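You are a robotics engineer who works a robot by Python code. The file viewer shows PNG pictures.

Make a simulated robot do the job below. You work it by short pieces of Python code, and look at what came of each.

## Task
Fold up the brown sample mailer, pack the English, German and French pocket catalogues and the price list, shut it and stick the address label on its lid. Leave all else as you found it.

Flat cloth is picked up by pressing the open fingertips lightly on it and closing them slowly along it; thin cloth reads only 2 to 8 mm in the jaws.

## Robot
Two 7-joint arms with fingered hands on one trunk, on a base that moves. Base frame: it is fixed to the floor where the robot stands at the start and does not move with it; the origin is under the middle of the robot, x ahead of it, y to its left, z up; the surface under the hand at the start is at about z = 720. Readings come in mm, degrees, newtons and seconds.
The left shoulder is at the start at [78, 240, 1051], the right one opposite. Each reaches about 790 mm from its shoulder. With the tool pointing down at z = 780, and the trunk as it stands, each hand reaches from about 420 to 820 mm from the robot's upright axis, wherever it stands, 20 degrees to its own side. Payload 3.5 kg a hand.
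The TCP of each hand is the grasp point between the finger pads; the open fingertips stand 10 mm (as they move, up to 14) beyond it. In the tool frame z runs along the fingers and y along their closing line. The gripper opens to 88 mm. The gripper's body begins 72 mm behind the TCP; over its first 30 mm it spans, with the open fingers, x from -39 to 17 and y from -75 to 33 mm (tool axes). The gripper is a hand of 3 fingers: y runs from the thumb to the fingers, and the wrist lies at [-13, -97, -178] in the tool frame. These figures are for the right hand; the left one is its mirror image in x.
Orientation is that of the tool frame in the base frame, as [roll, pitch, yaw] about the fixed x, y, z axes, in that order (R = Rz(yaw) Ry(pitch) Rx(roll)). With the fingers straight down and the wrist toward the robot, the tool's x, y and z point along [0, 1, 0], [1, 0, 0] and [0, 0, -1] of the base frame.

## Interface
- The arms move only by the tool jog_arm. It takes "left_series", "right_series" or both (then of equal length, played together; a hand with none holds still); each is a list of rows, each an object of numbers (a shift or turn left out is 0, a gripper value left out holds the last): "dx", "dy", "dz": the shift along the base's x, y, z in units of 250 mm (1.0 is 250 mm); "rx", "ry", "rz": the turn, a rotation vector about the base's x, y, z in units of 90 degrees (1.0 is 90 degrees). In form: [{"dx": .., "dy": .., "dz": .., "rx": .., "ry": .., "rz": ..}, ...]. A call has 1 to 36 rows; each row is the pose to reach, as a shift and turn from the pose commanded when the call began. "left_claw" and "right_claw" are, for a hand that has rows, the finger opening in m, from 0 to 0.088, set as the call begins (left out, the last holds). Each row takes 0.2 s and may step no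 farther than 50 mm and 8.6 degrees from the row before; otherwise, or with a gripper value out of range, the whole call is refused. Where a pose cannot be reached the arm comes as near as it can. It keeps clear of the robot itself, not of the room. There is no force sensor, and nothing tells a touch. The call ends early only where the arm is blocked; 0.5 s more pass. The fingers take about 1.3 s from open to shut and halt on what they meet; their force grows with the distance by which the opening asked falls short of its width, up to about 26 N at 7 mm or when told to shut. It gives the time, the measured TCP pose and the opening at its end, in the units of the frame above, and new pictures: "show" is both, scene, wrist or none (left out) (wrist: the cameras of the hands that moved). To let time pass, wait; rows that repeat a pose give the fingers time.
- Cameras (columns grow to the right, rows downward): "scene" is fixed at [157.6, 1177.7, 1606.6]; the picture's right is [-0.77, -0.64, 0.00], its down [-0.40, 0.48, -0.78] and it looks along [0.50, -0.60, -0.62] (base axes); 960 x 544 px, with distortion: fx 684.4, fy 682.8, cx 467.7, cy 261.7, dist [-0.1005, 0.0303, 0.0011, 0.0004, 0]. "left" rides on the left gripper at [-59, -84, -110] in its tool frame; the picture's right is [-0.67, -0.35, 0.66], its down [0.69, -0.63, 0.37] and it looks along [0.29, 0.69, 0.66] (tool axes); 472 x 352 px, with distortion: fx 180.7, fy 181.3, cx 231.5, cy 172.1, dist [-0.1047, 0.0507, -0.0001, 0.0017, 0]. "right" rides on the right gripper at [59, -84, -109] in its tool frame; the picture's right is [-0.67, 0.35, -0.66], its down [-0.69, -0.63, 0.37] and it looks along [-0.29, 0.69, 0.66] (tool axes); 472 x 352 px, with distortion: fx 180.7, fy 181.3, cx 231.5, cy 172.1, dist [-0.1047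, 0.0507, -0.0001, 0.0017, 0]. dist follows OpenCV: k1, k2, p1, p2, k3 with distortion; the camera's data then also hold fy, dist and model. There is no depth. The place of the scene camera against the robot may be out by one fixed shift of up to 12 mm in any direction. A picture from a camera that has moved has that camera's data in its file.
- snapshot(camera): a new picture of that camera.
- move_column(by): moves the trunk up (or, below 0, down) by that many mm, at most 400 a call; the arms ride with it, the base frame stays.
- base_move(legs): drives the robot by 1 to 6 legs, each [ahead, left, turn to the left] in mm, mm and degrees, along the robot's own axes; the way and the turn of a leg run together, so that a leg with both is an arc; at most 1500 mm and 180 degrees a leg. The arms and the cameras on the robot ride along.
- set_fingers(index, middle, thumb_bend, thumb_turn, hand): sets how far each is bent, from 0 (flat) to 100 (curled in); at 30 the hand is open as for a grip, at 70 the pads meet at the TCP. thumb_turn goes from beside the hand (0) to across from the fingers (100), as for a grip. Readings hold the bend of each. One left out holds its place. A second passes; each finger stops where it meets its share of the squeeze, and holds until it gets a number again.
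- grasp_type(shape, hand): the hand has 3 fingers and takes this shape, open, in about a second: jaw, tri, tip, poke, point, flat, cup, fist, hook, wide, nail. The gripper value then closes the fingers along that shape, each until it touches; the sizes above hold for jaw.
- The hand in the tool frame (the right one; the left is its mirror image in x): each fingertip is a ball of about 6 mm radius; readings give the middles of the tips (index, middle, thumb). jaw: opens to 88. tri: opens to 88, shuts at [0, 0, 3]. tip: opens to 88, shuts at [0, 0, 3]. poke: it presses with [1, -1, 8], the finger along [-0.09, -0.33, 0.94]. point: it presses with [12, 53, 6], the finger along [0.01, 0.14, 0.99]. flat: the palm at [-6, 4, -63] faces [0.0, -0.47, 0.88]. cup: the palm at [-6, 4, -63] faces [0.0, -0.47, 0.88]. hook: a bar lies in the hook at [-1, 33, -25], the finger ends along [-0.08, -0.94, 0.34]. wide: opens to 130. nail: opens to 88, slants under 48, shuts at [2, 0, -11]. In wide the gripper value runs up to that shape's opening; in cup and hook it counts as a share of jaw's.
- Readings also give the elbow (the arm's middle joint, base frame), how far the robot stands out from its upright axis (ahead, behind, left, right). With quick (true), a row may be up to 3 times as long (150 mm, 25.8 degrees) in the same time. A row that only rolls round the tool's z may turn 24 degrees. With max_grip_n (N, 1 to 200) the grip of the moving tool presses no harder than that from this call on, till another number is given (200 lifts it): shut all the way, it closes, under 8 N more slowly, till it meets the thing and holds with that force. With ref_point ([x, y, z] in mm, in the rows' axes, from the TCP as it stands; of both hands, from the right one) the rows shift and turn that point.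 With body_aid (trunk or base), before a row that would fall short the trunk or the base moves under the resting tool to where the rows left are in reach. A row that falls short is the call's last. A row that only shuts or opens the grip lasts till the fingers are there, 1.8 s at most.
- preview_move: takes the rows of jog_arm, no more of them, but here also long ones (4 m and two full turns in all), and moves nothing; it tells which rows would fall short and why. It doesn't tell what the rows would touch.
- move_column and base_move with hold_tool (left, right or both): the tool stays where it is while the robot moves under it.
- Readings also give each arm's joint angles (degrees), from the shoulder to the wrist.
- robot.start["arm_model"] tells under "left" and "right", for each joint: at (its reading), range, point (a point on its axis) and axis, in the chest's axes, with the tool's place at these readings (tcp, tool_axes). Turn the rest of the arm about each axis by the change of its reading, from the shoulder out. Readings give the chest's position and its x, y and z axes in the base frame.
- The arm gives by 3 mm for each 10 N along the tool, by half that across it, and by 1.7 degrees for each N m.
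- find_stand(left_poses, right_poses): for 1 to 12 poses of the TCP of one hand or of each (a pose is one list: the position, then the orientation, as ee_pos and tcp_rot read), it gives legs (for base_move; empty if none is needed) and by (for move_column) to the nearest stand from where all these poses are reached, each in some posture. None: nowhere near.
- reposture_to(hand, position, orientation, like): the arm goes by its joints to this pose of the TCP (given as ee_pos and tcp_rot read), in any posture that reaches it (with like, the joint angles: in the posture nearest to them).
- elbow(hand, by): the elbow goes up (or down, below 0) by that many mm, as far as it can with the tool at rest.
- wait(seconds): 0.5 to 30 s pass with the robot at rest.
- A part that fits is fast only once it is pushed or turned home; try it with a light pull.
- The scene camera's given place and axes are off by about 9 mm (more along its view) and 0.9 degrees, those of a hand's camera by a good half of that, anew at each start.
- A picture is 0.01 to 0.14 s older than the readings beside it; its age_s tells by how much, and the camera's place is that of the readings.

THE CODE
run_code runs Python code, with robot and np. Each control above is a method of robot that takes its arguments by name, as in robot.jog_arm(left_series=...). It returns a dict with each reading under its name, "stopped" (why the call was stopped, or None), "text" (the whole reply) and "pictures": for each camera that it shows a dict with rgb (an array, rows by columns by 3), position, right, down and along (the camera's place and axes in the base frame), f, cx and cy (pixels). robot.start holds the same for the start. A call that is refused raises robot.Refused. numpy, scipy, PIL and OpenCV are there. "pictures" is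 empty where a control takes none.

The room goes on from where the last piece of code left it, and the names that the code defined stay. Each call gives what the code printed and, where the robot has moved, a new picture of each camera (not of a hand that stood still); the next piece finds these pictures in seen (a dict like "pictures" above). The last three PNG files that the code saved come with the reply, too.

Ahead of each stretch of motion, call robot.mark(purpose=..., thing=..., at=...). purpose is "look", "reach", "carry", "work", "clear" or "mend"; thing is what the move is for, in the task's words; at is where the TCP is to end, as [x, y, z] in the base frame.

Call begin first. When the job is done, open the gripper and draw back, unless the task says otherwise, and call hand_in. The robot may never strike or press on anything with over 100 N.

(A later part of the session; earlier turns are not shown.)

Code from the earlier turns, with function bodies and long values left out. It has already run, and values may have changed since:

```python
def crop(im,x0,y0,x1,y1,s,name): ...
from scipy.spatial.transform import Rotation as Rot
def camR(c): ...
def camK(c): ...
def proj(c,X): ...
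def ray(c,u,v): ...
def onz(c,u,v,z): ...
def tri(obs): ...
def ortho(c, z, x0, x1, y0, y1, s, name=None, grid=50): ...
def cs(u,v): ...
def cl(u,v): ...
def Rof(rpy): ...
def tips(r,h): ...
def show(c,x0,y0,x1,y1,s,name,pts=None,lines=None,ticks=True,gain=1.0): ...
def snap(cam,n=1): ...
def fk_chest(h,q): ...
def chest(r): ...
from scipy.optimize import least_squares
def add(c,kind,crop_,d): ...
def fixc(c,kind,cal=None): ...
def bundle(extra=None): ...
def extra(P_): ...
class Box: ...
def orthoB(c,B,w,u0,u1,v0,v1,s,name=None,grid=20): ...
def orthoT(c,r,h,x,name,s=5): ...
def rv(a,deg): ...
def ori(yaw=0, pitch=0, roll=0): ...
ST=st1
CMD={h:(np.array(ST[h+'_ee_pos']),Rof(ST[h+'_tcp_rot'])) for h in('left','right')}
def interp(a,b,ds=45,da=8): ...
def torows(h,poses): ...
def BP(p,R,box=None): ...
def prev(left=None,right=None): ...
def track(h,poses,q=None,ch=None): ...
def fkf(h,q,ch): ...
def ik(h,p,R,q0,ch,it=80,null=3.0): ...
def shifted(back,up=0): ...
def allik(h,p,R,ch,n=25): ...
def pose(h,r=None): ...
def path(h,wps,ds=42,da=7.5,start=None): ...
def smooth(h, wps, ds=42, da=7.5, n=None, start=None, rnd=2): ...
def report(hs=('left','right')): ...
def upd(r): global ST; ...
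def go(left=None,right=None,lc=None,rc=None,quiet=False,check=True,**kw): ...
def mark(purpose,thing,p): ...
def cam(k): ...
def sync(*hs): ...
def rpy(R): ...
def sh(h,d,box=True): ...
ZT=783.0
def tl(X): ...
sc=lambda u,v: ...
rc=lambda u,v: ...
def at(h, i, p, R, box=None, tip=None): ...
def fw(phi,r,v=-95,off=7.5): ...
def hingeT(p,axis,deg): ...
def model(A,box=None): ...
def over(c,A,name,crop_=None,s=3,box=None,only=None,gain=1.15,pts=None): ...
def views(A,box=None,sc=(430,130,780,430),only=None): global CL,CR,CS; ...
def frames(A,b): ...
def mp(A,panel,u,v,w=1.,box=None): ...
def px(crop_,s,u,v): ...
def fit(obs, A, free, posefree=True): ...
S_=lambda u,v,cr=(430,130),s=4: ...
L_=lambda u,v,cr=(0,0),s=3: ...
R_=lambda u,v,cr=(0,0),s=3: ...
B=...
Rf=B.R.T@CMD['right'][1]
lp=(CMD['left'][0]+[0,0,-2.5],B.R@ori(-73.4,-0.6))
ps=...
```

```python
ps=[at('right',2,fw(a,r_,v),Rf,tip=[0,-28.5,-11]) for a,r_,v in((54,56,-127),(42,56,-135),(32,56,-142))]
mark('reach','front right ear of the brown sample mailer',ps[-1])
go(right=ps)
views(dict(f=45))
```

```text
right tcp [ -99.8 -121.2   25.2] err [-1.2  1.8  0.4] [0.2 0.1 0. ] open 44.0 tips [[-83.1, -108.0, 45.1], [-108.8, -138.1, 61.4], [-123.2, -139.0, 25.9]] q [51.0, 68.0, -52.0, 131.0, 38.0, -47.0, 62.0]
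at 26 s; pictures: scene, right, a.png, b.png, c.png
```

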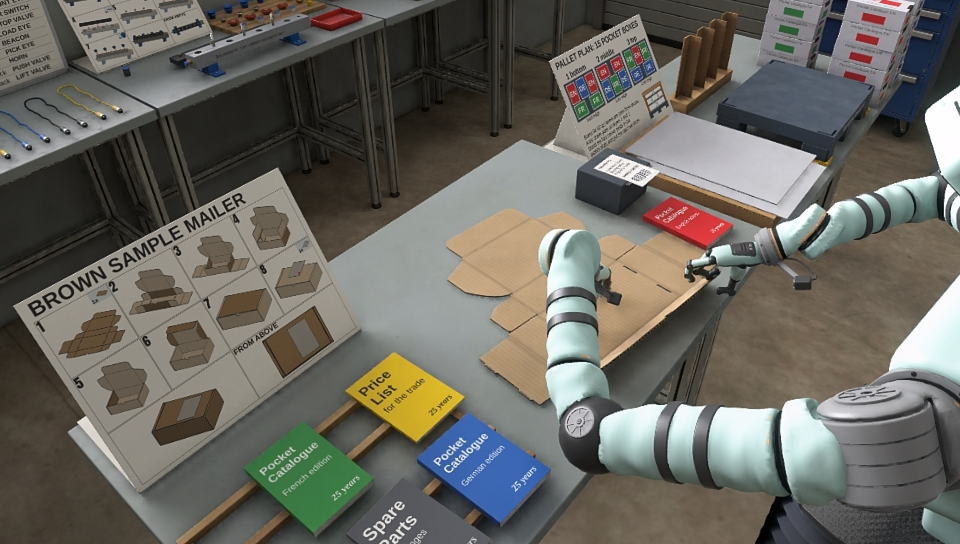

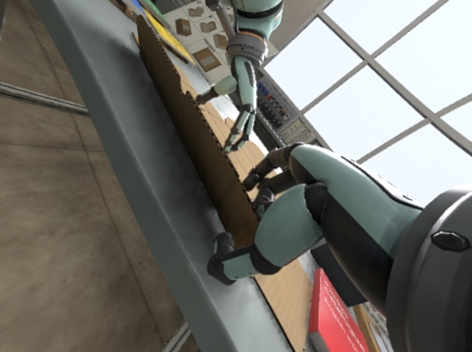

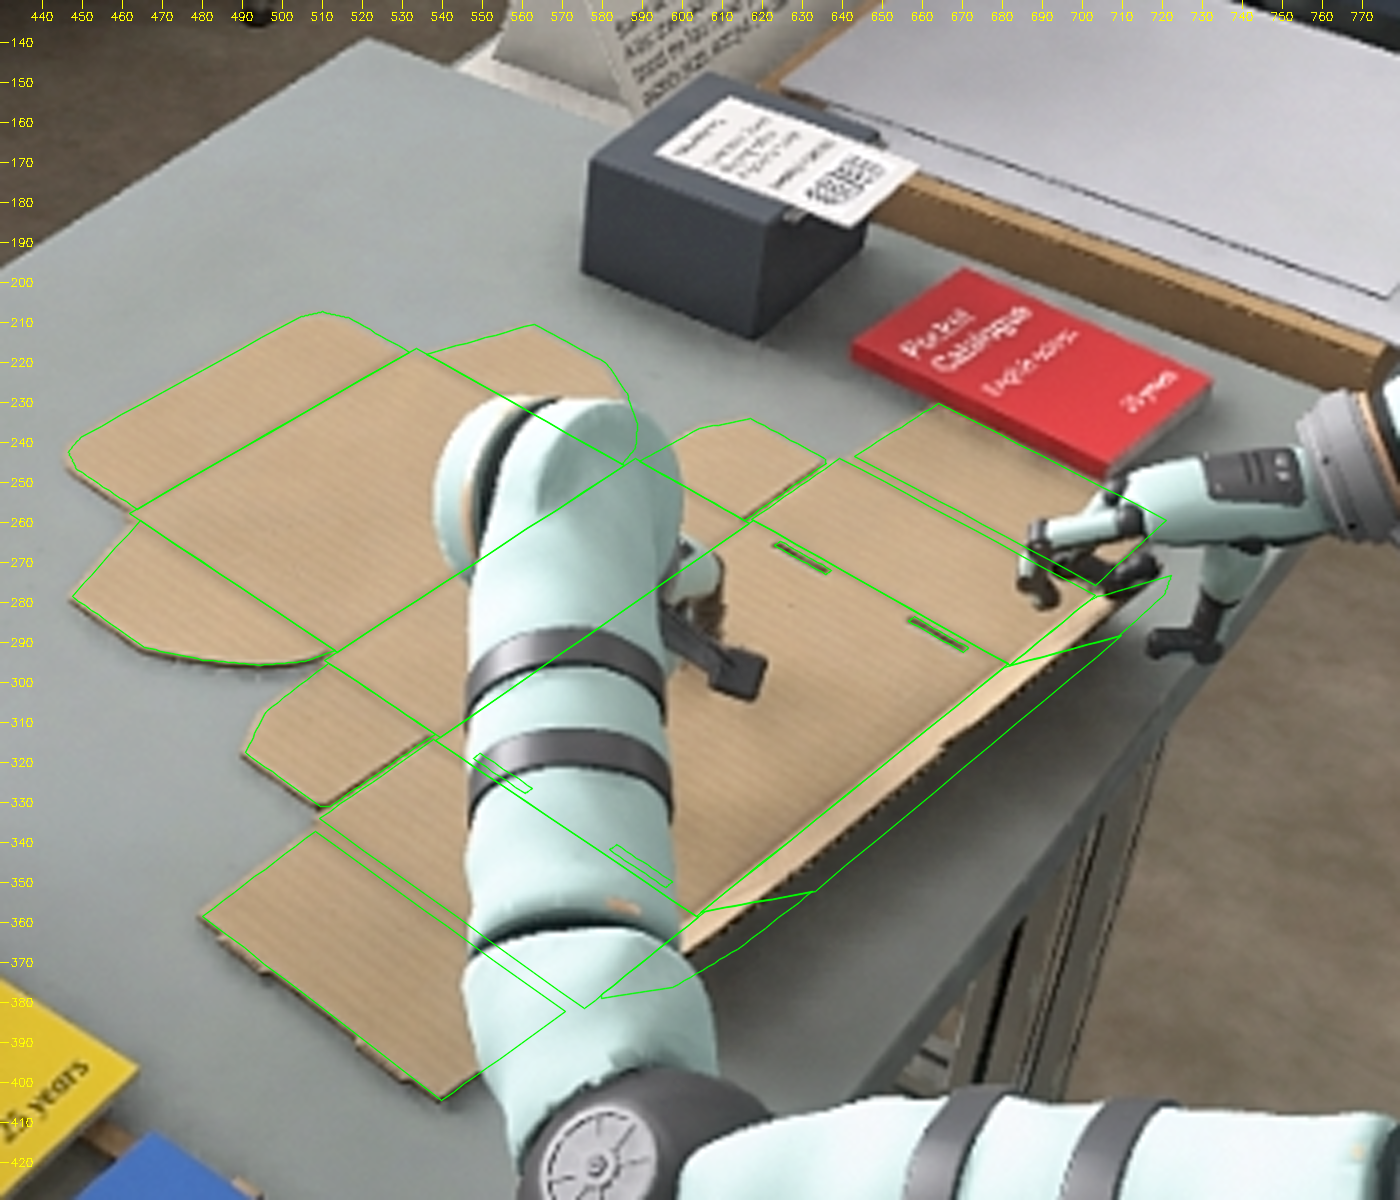

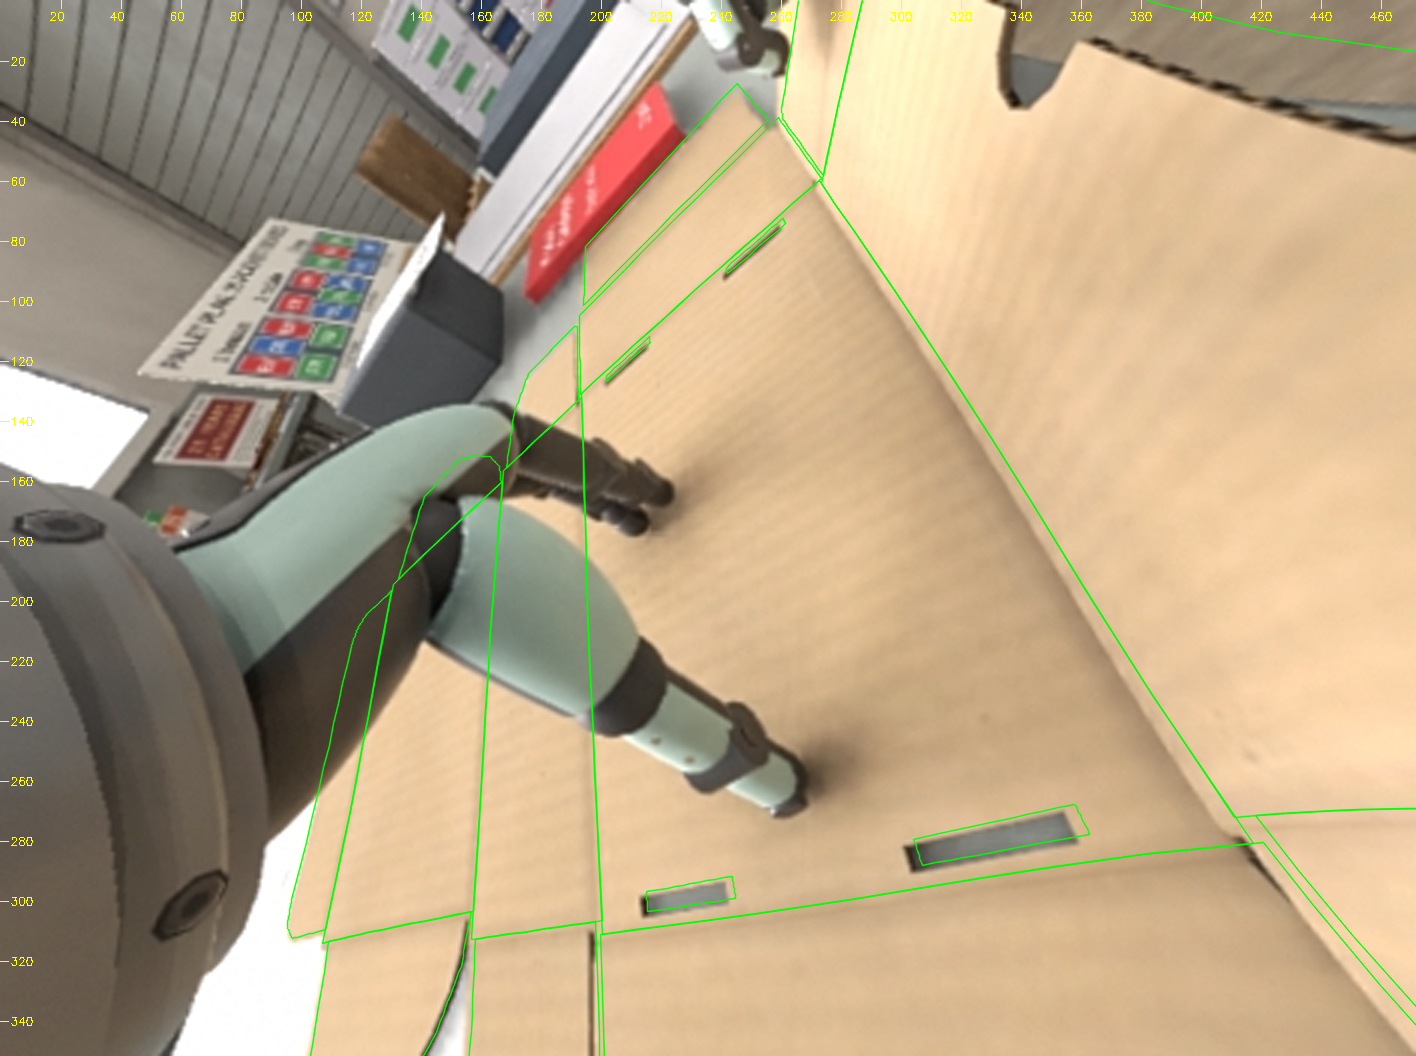

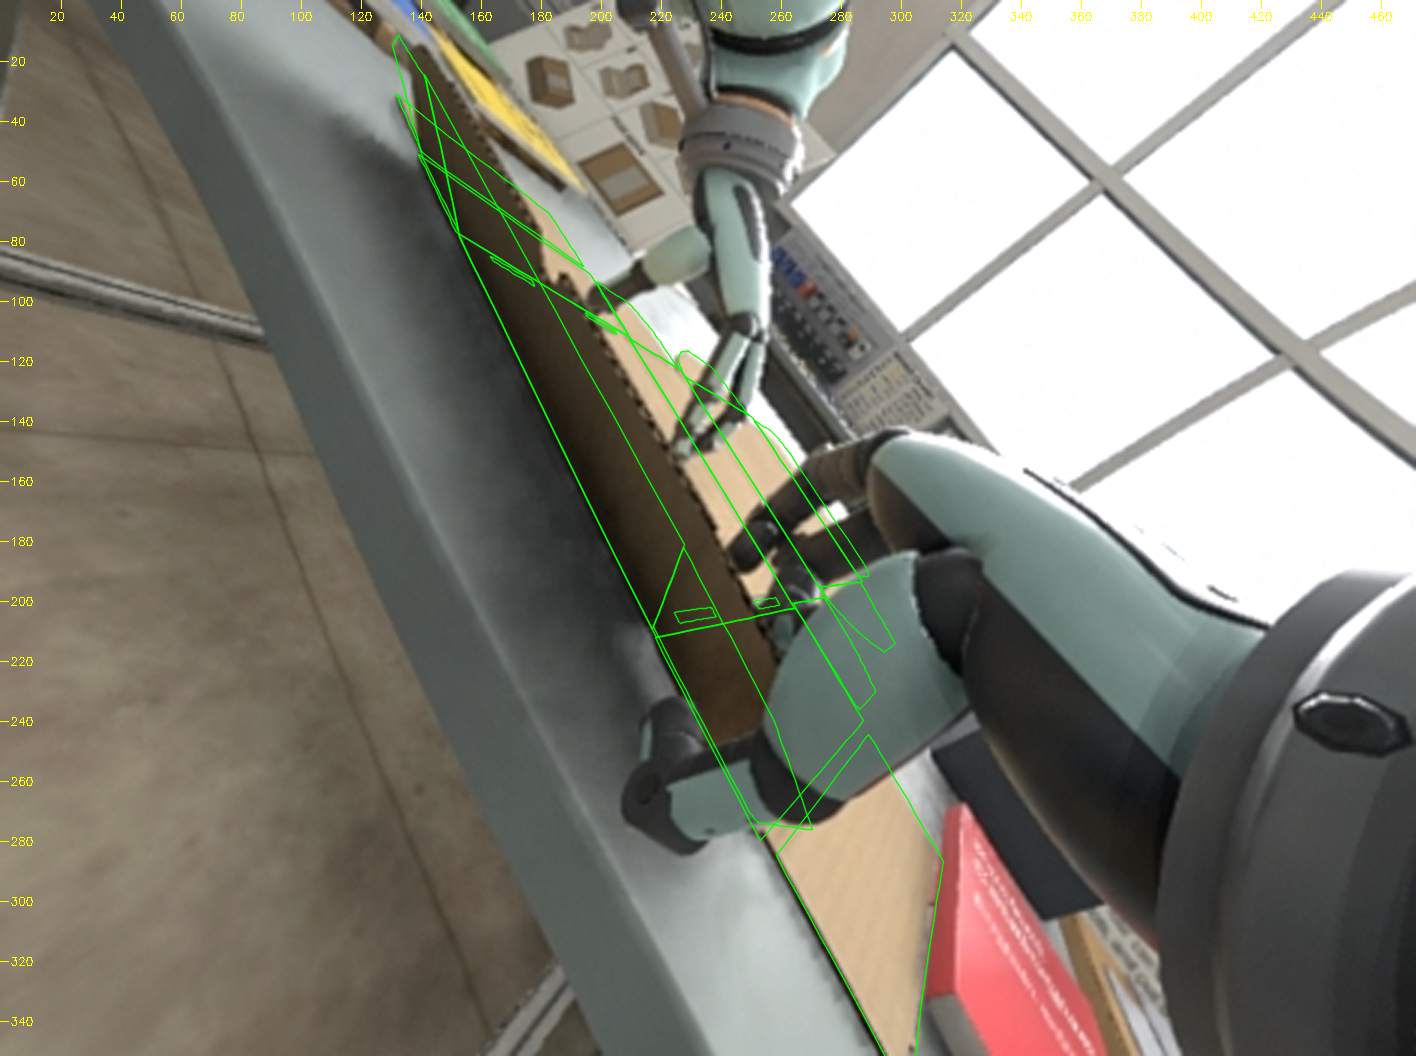

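```python
A,_=fit([(*L_(1085,42),'f',(-139.5,11)),(*L_(1400,143),'f',(-139.5,11),(-139.5,107)),(*R_(560,275),'f',(-139.5,-11)),(*R_(660,437),'f',(-139.5,-11),(-139.5,-107))],dict(f=58),['f'],posefree=False)
# true commanded pose of the left hand is about 5.4 mm under the reading
l1=sh('left',[0,0,12]);l2=BP([27,47,15],ori(-86,0));l3=BP([27,47,4.0],ori(-86,0))
lp=[l1]+path('left',[l2],40,7,start=l1)+[l3,l3]
rp=[at('right',2,fw(a,r_,v),Rf,tip=[0,-28.5,-11]) for a,r_,v in((40,56,-125),(48,56,-105),(54,56,-88),(56,56,-80),(57,56,-78))]
mark('reach','front wall of the brown sample mailer',rp[-1])
go(left=lp,right=rp)
rp=[at('right',2,fw(a,r_,-78),Rf,tip=[0,-28.5,-11]) for a,r_ in((66,56),(80,56),(95,56),(110,56),(125,55),(138,55),(150,55),(158,55),(160,55))]
mark('work','overfold the front wall of the brown sample mailer',rp[-1])
go(right=rp);report(['left'])
views(dict(f=160))
```

```text
shift [ 0. -0.  0.] pose [541.8 341.1 783. ] -7.5 {'f': np.float64(52.2)} res [2.8 2.3 2.4 0.5]
left tcp [28.7 46.1  9.2] err [ 1.7 -0.9  5.2] [-0.9 -0.4 -0.3] open 88.0 tips [[26.5, -3.5, 8.3], [42.5, -3.6, 7.3], [24.5, 96.8, 7.3]] q [70.0, 32.0, -36.0, 70.0, 108.0, -90.0, -21.0]
right tcp [-85.3 -58.8  45.2] err [-1.4  0.2  0.8] [0.  0.1 0. ] open 44.0 tips [[-68.6, -45.5, 65.1], [-94.2, -75.6, 81.5], [-108.7, -76.6, 46.0]] q [60.0, 56.0, -55.0, 128.0, 42.0, -60.0, 68.0]
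right tcp [  0.2 -59.4  32.6] err [-1.8 -0.5  5.3] [-0.4  0.6 -0.1] open 44.0 tips [[17.1, -46.1, 52.3], [-8.4, -74.8, 71.4], [-25.0, -77.7, 33.1]] q [67.0, 51.0, -58.0, 107.0, 48.0, -47.0, 53.0]
left tcp [26.7 45.4  8.3] err [-0.3 -1.6  4.3] [-1.1 -0.4 -0.1] open 88.1 tips [[24.7, -4.2, 7.6], [39.7, -4.1, 5.5], [22.3, 96.1, 6.2]] q [70.0, 32.0, -35.0, 69.0, 108.0, -90.0, -22.0]
at 29 s; pictures: scene, right, left, a.png, b.png, c.png
```

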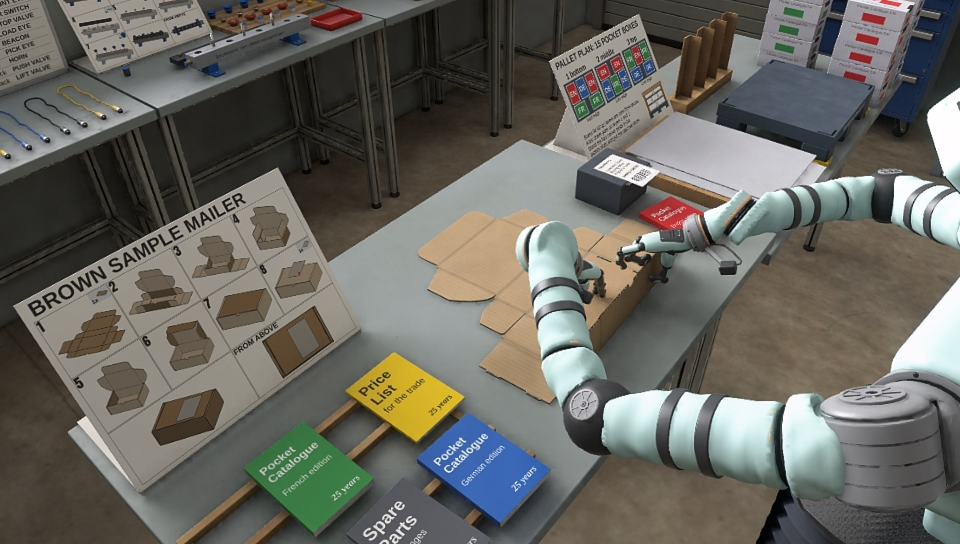

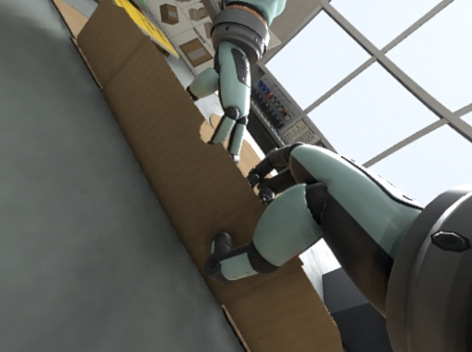

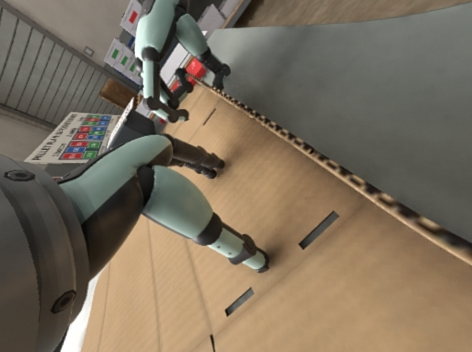

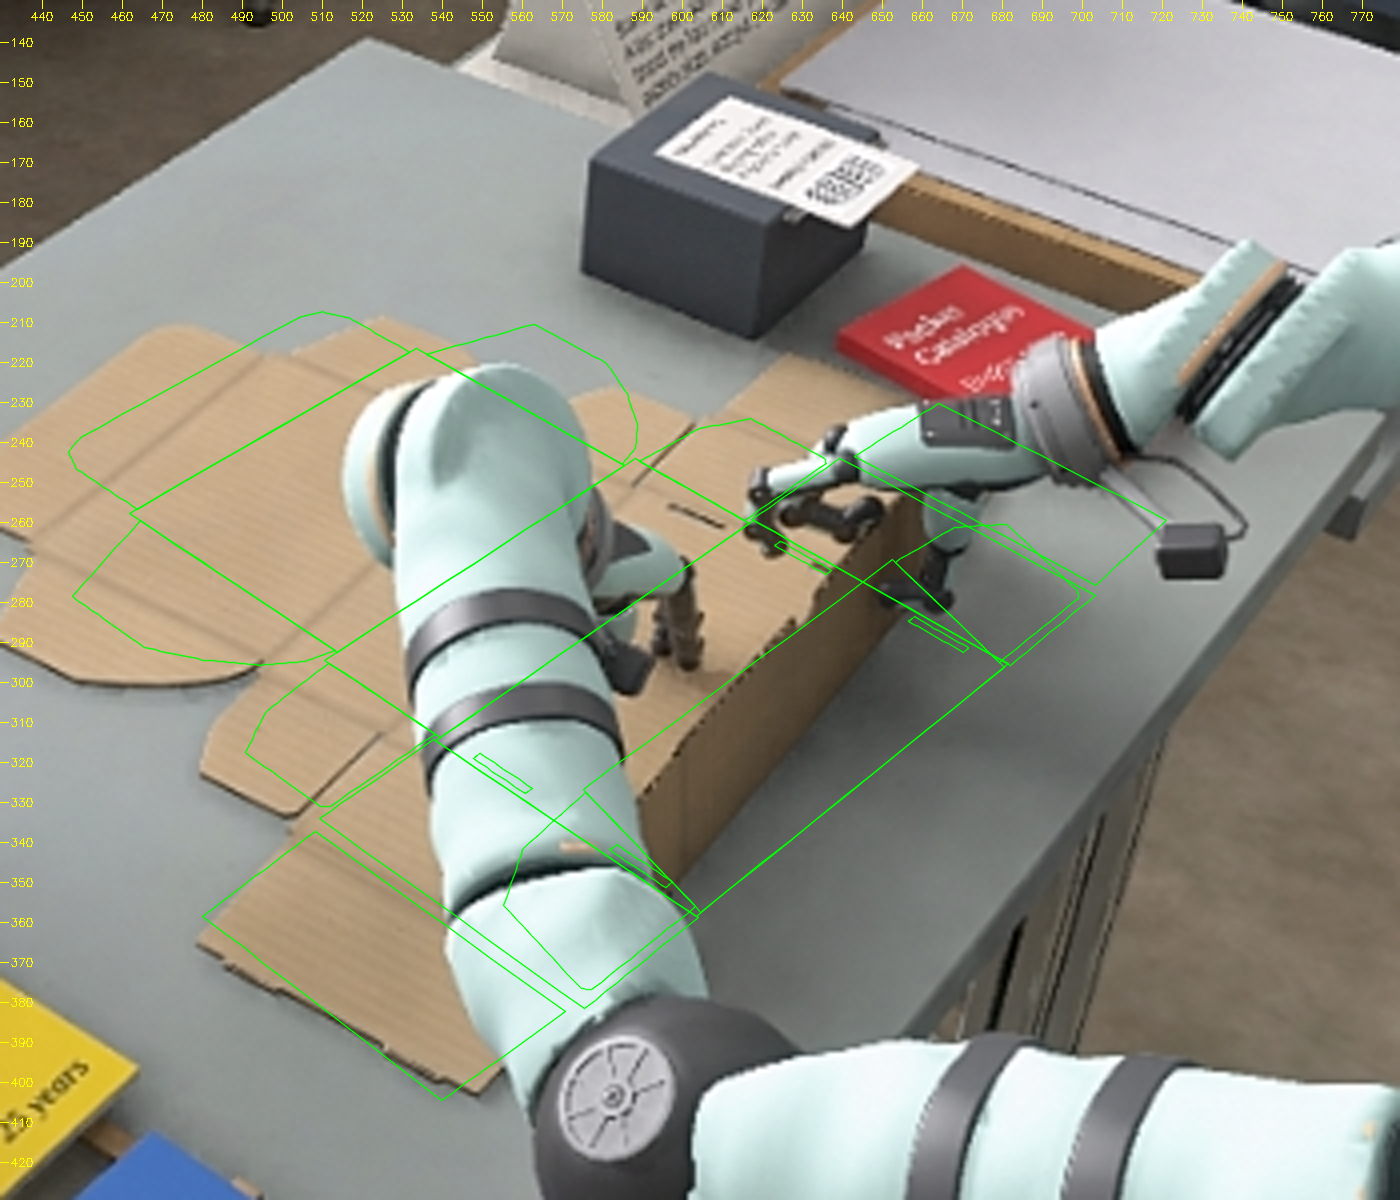

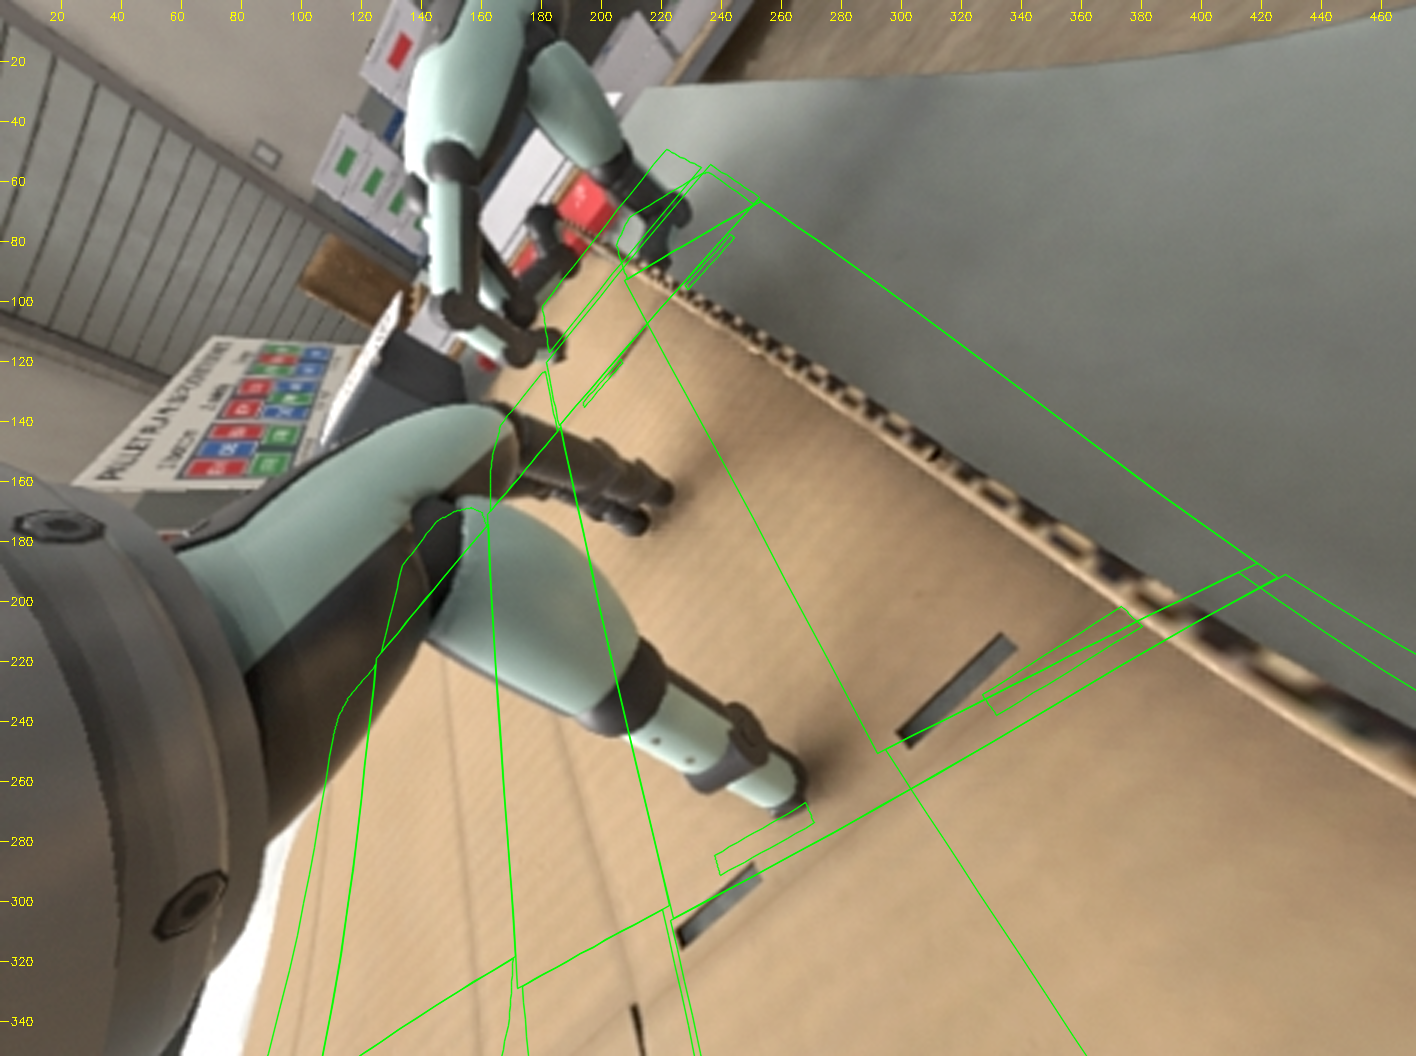

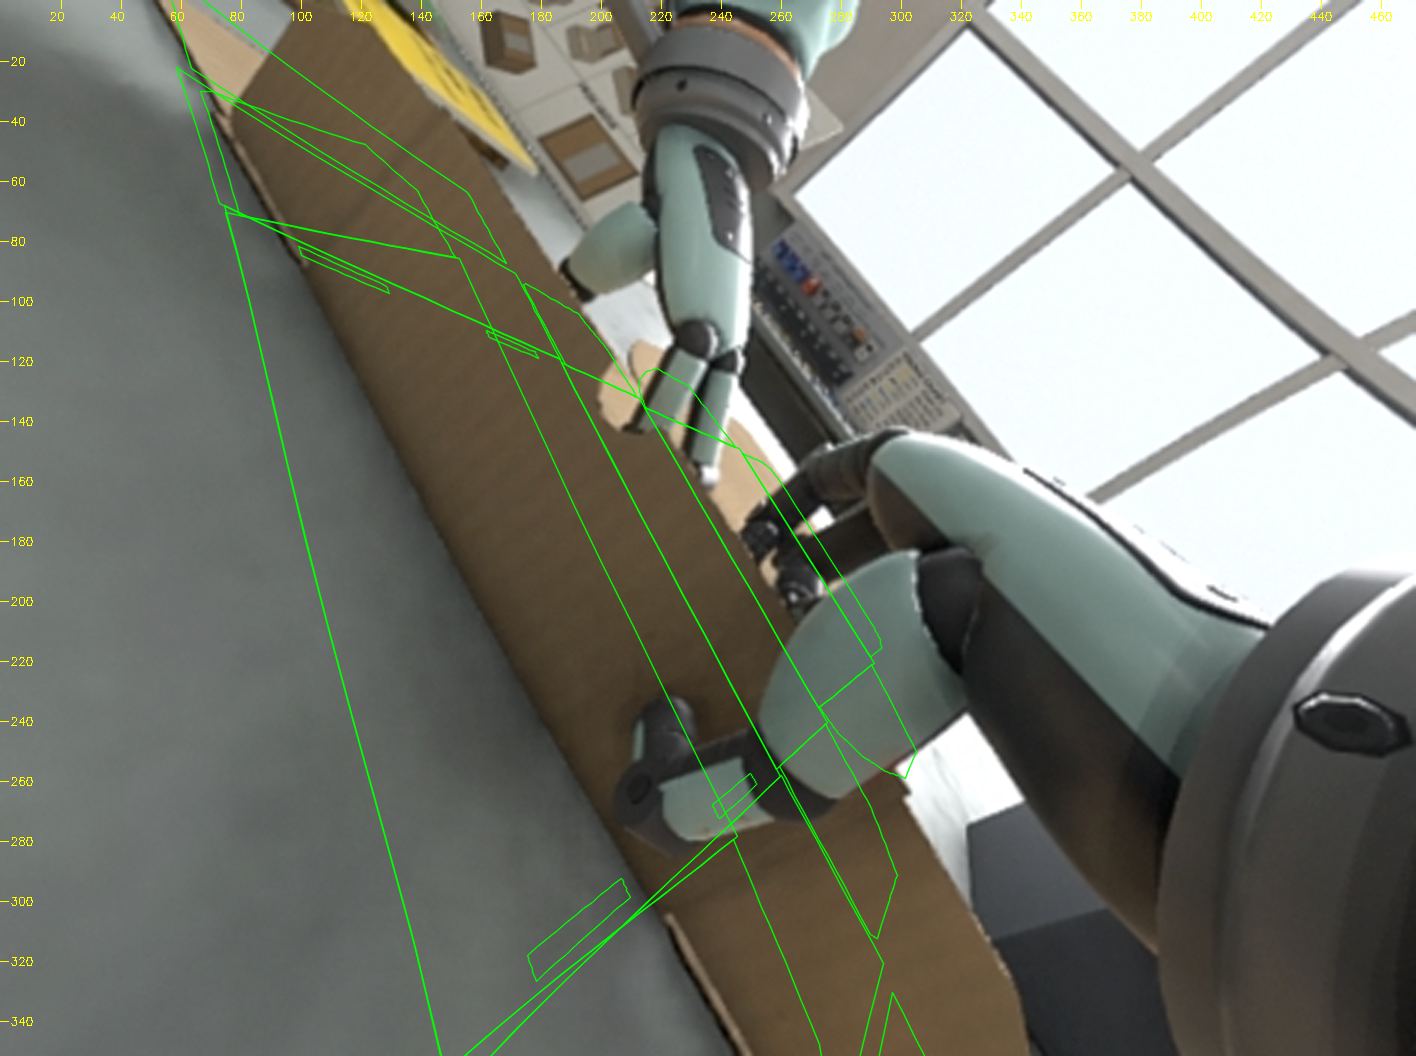

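```python
Bold=B
A,B=fit([(*S_(200,771),'base',(122,174)),(*S_(197,941),'base',(65,252.5)),(*S_(478,1090),'base',(-65,252.5)),(*S_(632,487),'base',(74,-107)),(*S_(696,516),'base',(37.7,-104.2)),(*S_(789,354),'base',(65,-252.5)),
 (*L_(955,690),'base',(-37.7,104.2)),(*L_(718,906),'base',(37.7,104.2)),(*R_(693,455),'f',(-139.5,-11),(-139.5,-107)),(*R_(905,790),'f',(-139.5,-107)),(*L_(1400,735),'f',(-139.5,11),(-139.5,107))],dict(f=95),['f','tilt'])
report();views(A)
```

```text
shift [35.9 -1.1 10. ] pose [577.8 340.1 783. ] 2.5 {'f': np.float64(96.1), 'tilt': np.float64(0.2)} res [0.4 0.2 1.2 0.8 0.3 1.2 0.9 0.5 0.6 2.1 0.2]
left tcp [-1.7 42.7  8.3] err [-0.6 -1.5  4.3] [-1.1 -0.2 -0.1] open 88.1 tips [[-12.3, -5.8, 7.6], [2.5, -8.3, 5.5], [2.7, 93.4, 6.2]] q [70.0, 32.0, -35.0, 69.0, 108.0, -90.0, -22.0]
right tcp [-45.9 -56.   32.6] err [-1.8 -0.2  5.3] [-0.2  0.7 -0.1] open 44.0 tips [[-27.0, -45.8, 52.3], [-57.0, -69.6, 71.4], [-73.9, -69.6, 33.1]] q [67.0, 51.0, -58.0, 107.0, 48.0, -47.0, 53.0]
at 29 s; pictures: a.png, b.png, c.png
```

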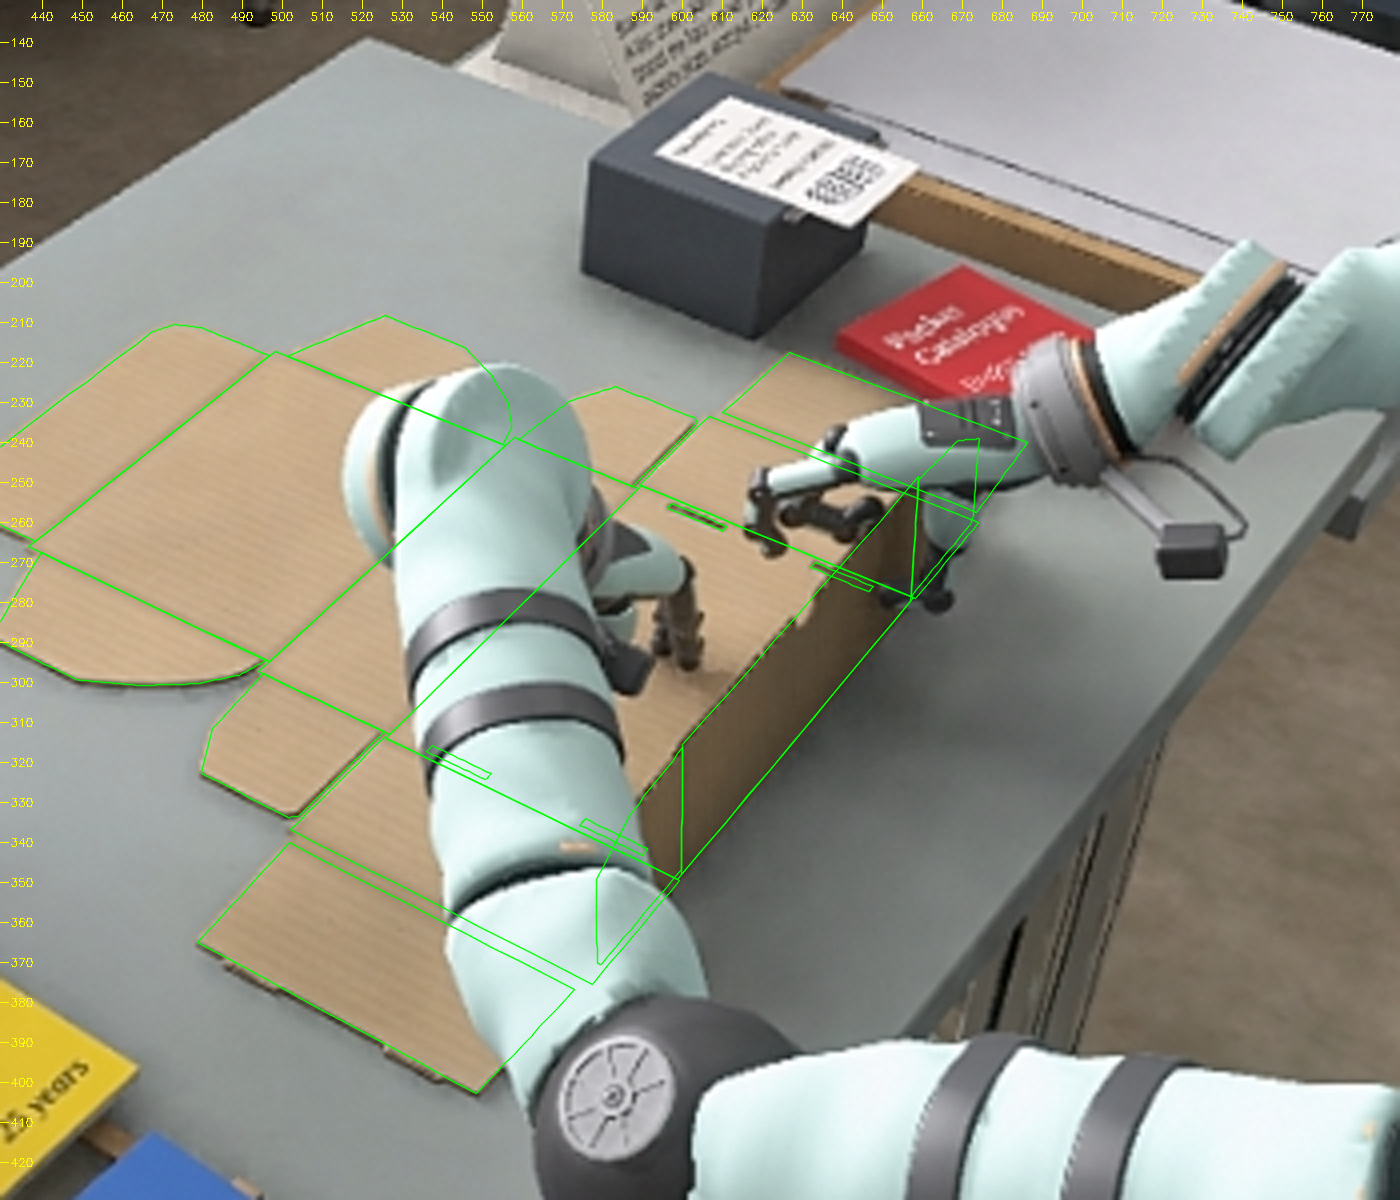

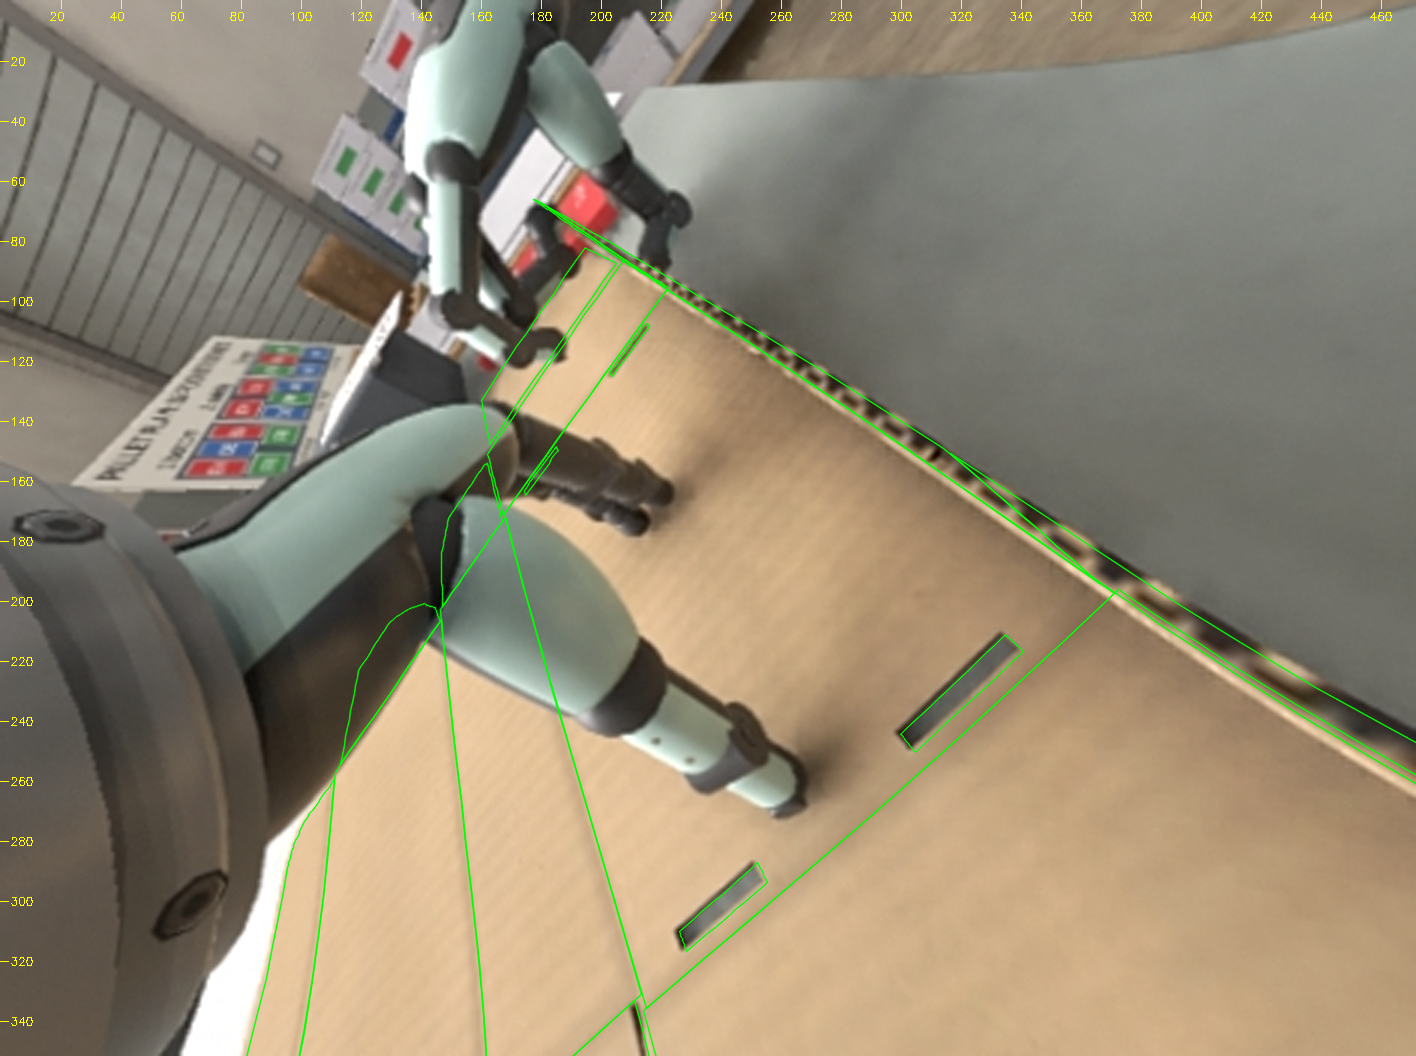

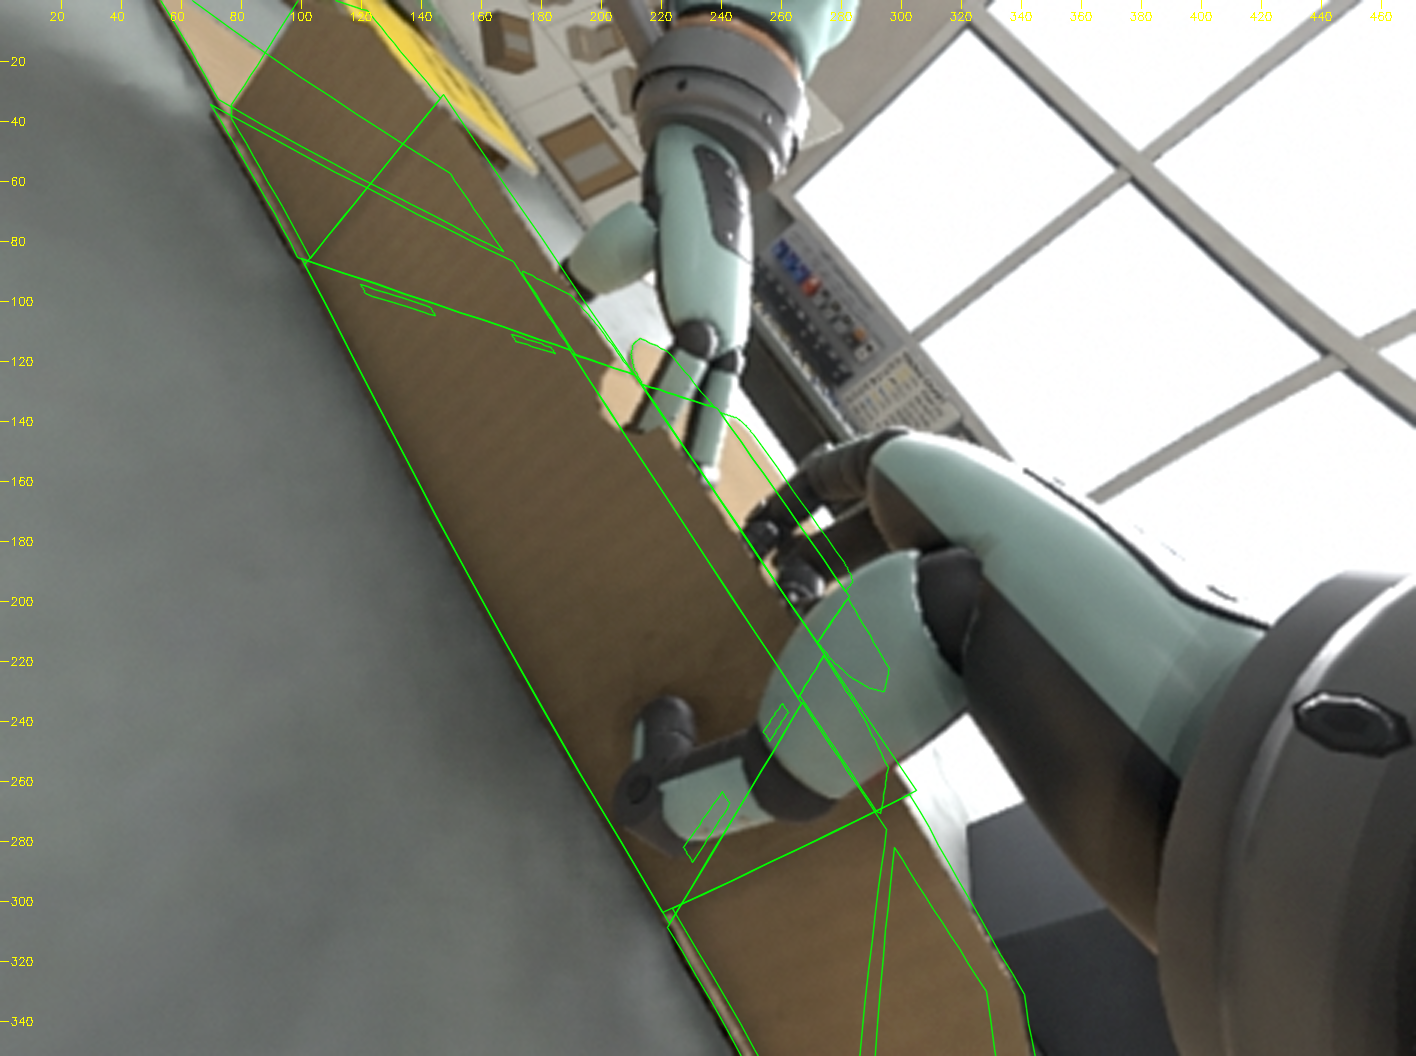

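```python
Rcur=B.R.T@CMD['right'][1];TH=[0,-28.5,-11]
Lloc=(B.L(CMD['left'][0]),B.R.T@CMD['left'][1])
def slerp(Ra,Rb,t): return Rot.from_rotvec(Rot.from_matrix(Rb@Ra.T).as_rotvec()*t).as_matrix()@Ra
Rp=ori(88,22,-15)
lp=[CMD['left']]*3
rp=[at('right',2,p,Rcur,tip=TH) for p in([-79,-70,40],[-86,-70,50],[-91,-70,56])]
N=10
for i in range(1,N+1):
    t=i/N;t2=max(0,(i-2)/(N-2))
    b=Box(B.o[0]+(537-B.o[0])*t2,B.o[1]+(367-B.o[1])*min(1,t*1.6),B.yaw+(-8-B.yaw)*t2,ZT)
    lp.append(BP(*Lloc,box=b))
    Rr=slerp(Rcur,Rp,t)@rv([1,0,0],0)
    rp.append(at('right',2,[-92,-70+25*t,56],Rr,box=b,tip=TH))
print(prev(left=lp,right=rp))
for P_ in rp[2::2]: print((P_[0]+np.array(ST['right_fingertips'])@P_[1].T)[:,2].round(0)-ZT)
mark('mend','brown sample mailer',lp[-1])
go(left=lp,right=rp)
B=b;A=dict(f=75);views(A)
```

```text
every row is in reach
left fingertips at the last pose, as now bent (base frame): [[527.0, 363.0, 788.0], [540.0, 358.0, 787.0], [556.0, 459.0, 788.0]]
right fingertips at the last pose, as now bent (base frame): [[443.0, 387.0, 859.0], [438.0, 349.0, 878.0], [437.0, 335.0, 838.0]]
[76. 95. 57.]
[78. 96. 57.]
[78. 96. 56.]
[78. 96. 56.]
[77. 96. 56.]
[76. 95. 56.]
left tcp [-29.5  71.7   8.7] err [ 3.1 -0.6  4.7] [-1.1  0.2  0.1] open 83.1 tips [[-48.6, 25.9, 8.0], [-34.1, 23.1, 4.7], [-15.9, 119.4, 6.4]] q [67.0, 36.0, -35.0, 77.0, 116.0, -97.0, -25.0]
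right tcp [-132.    32.4   56.7] err [-0.3  1.5  0.2] [0.  0.1 0.1] open 44.2 tips [[-132.3, 54.3, 76.0], [-137.3, 15.2, 92.5], [-140.1, 1.9, 57.4]] q [91.0, 56.0, -85.0, 112.0, 102.0, -17.0, -30.0]
at 33 s; pictures: scene, right, left, a.png, b.png, c.png
```

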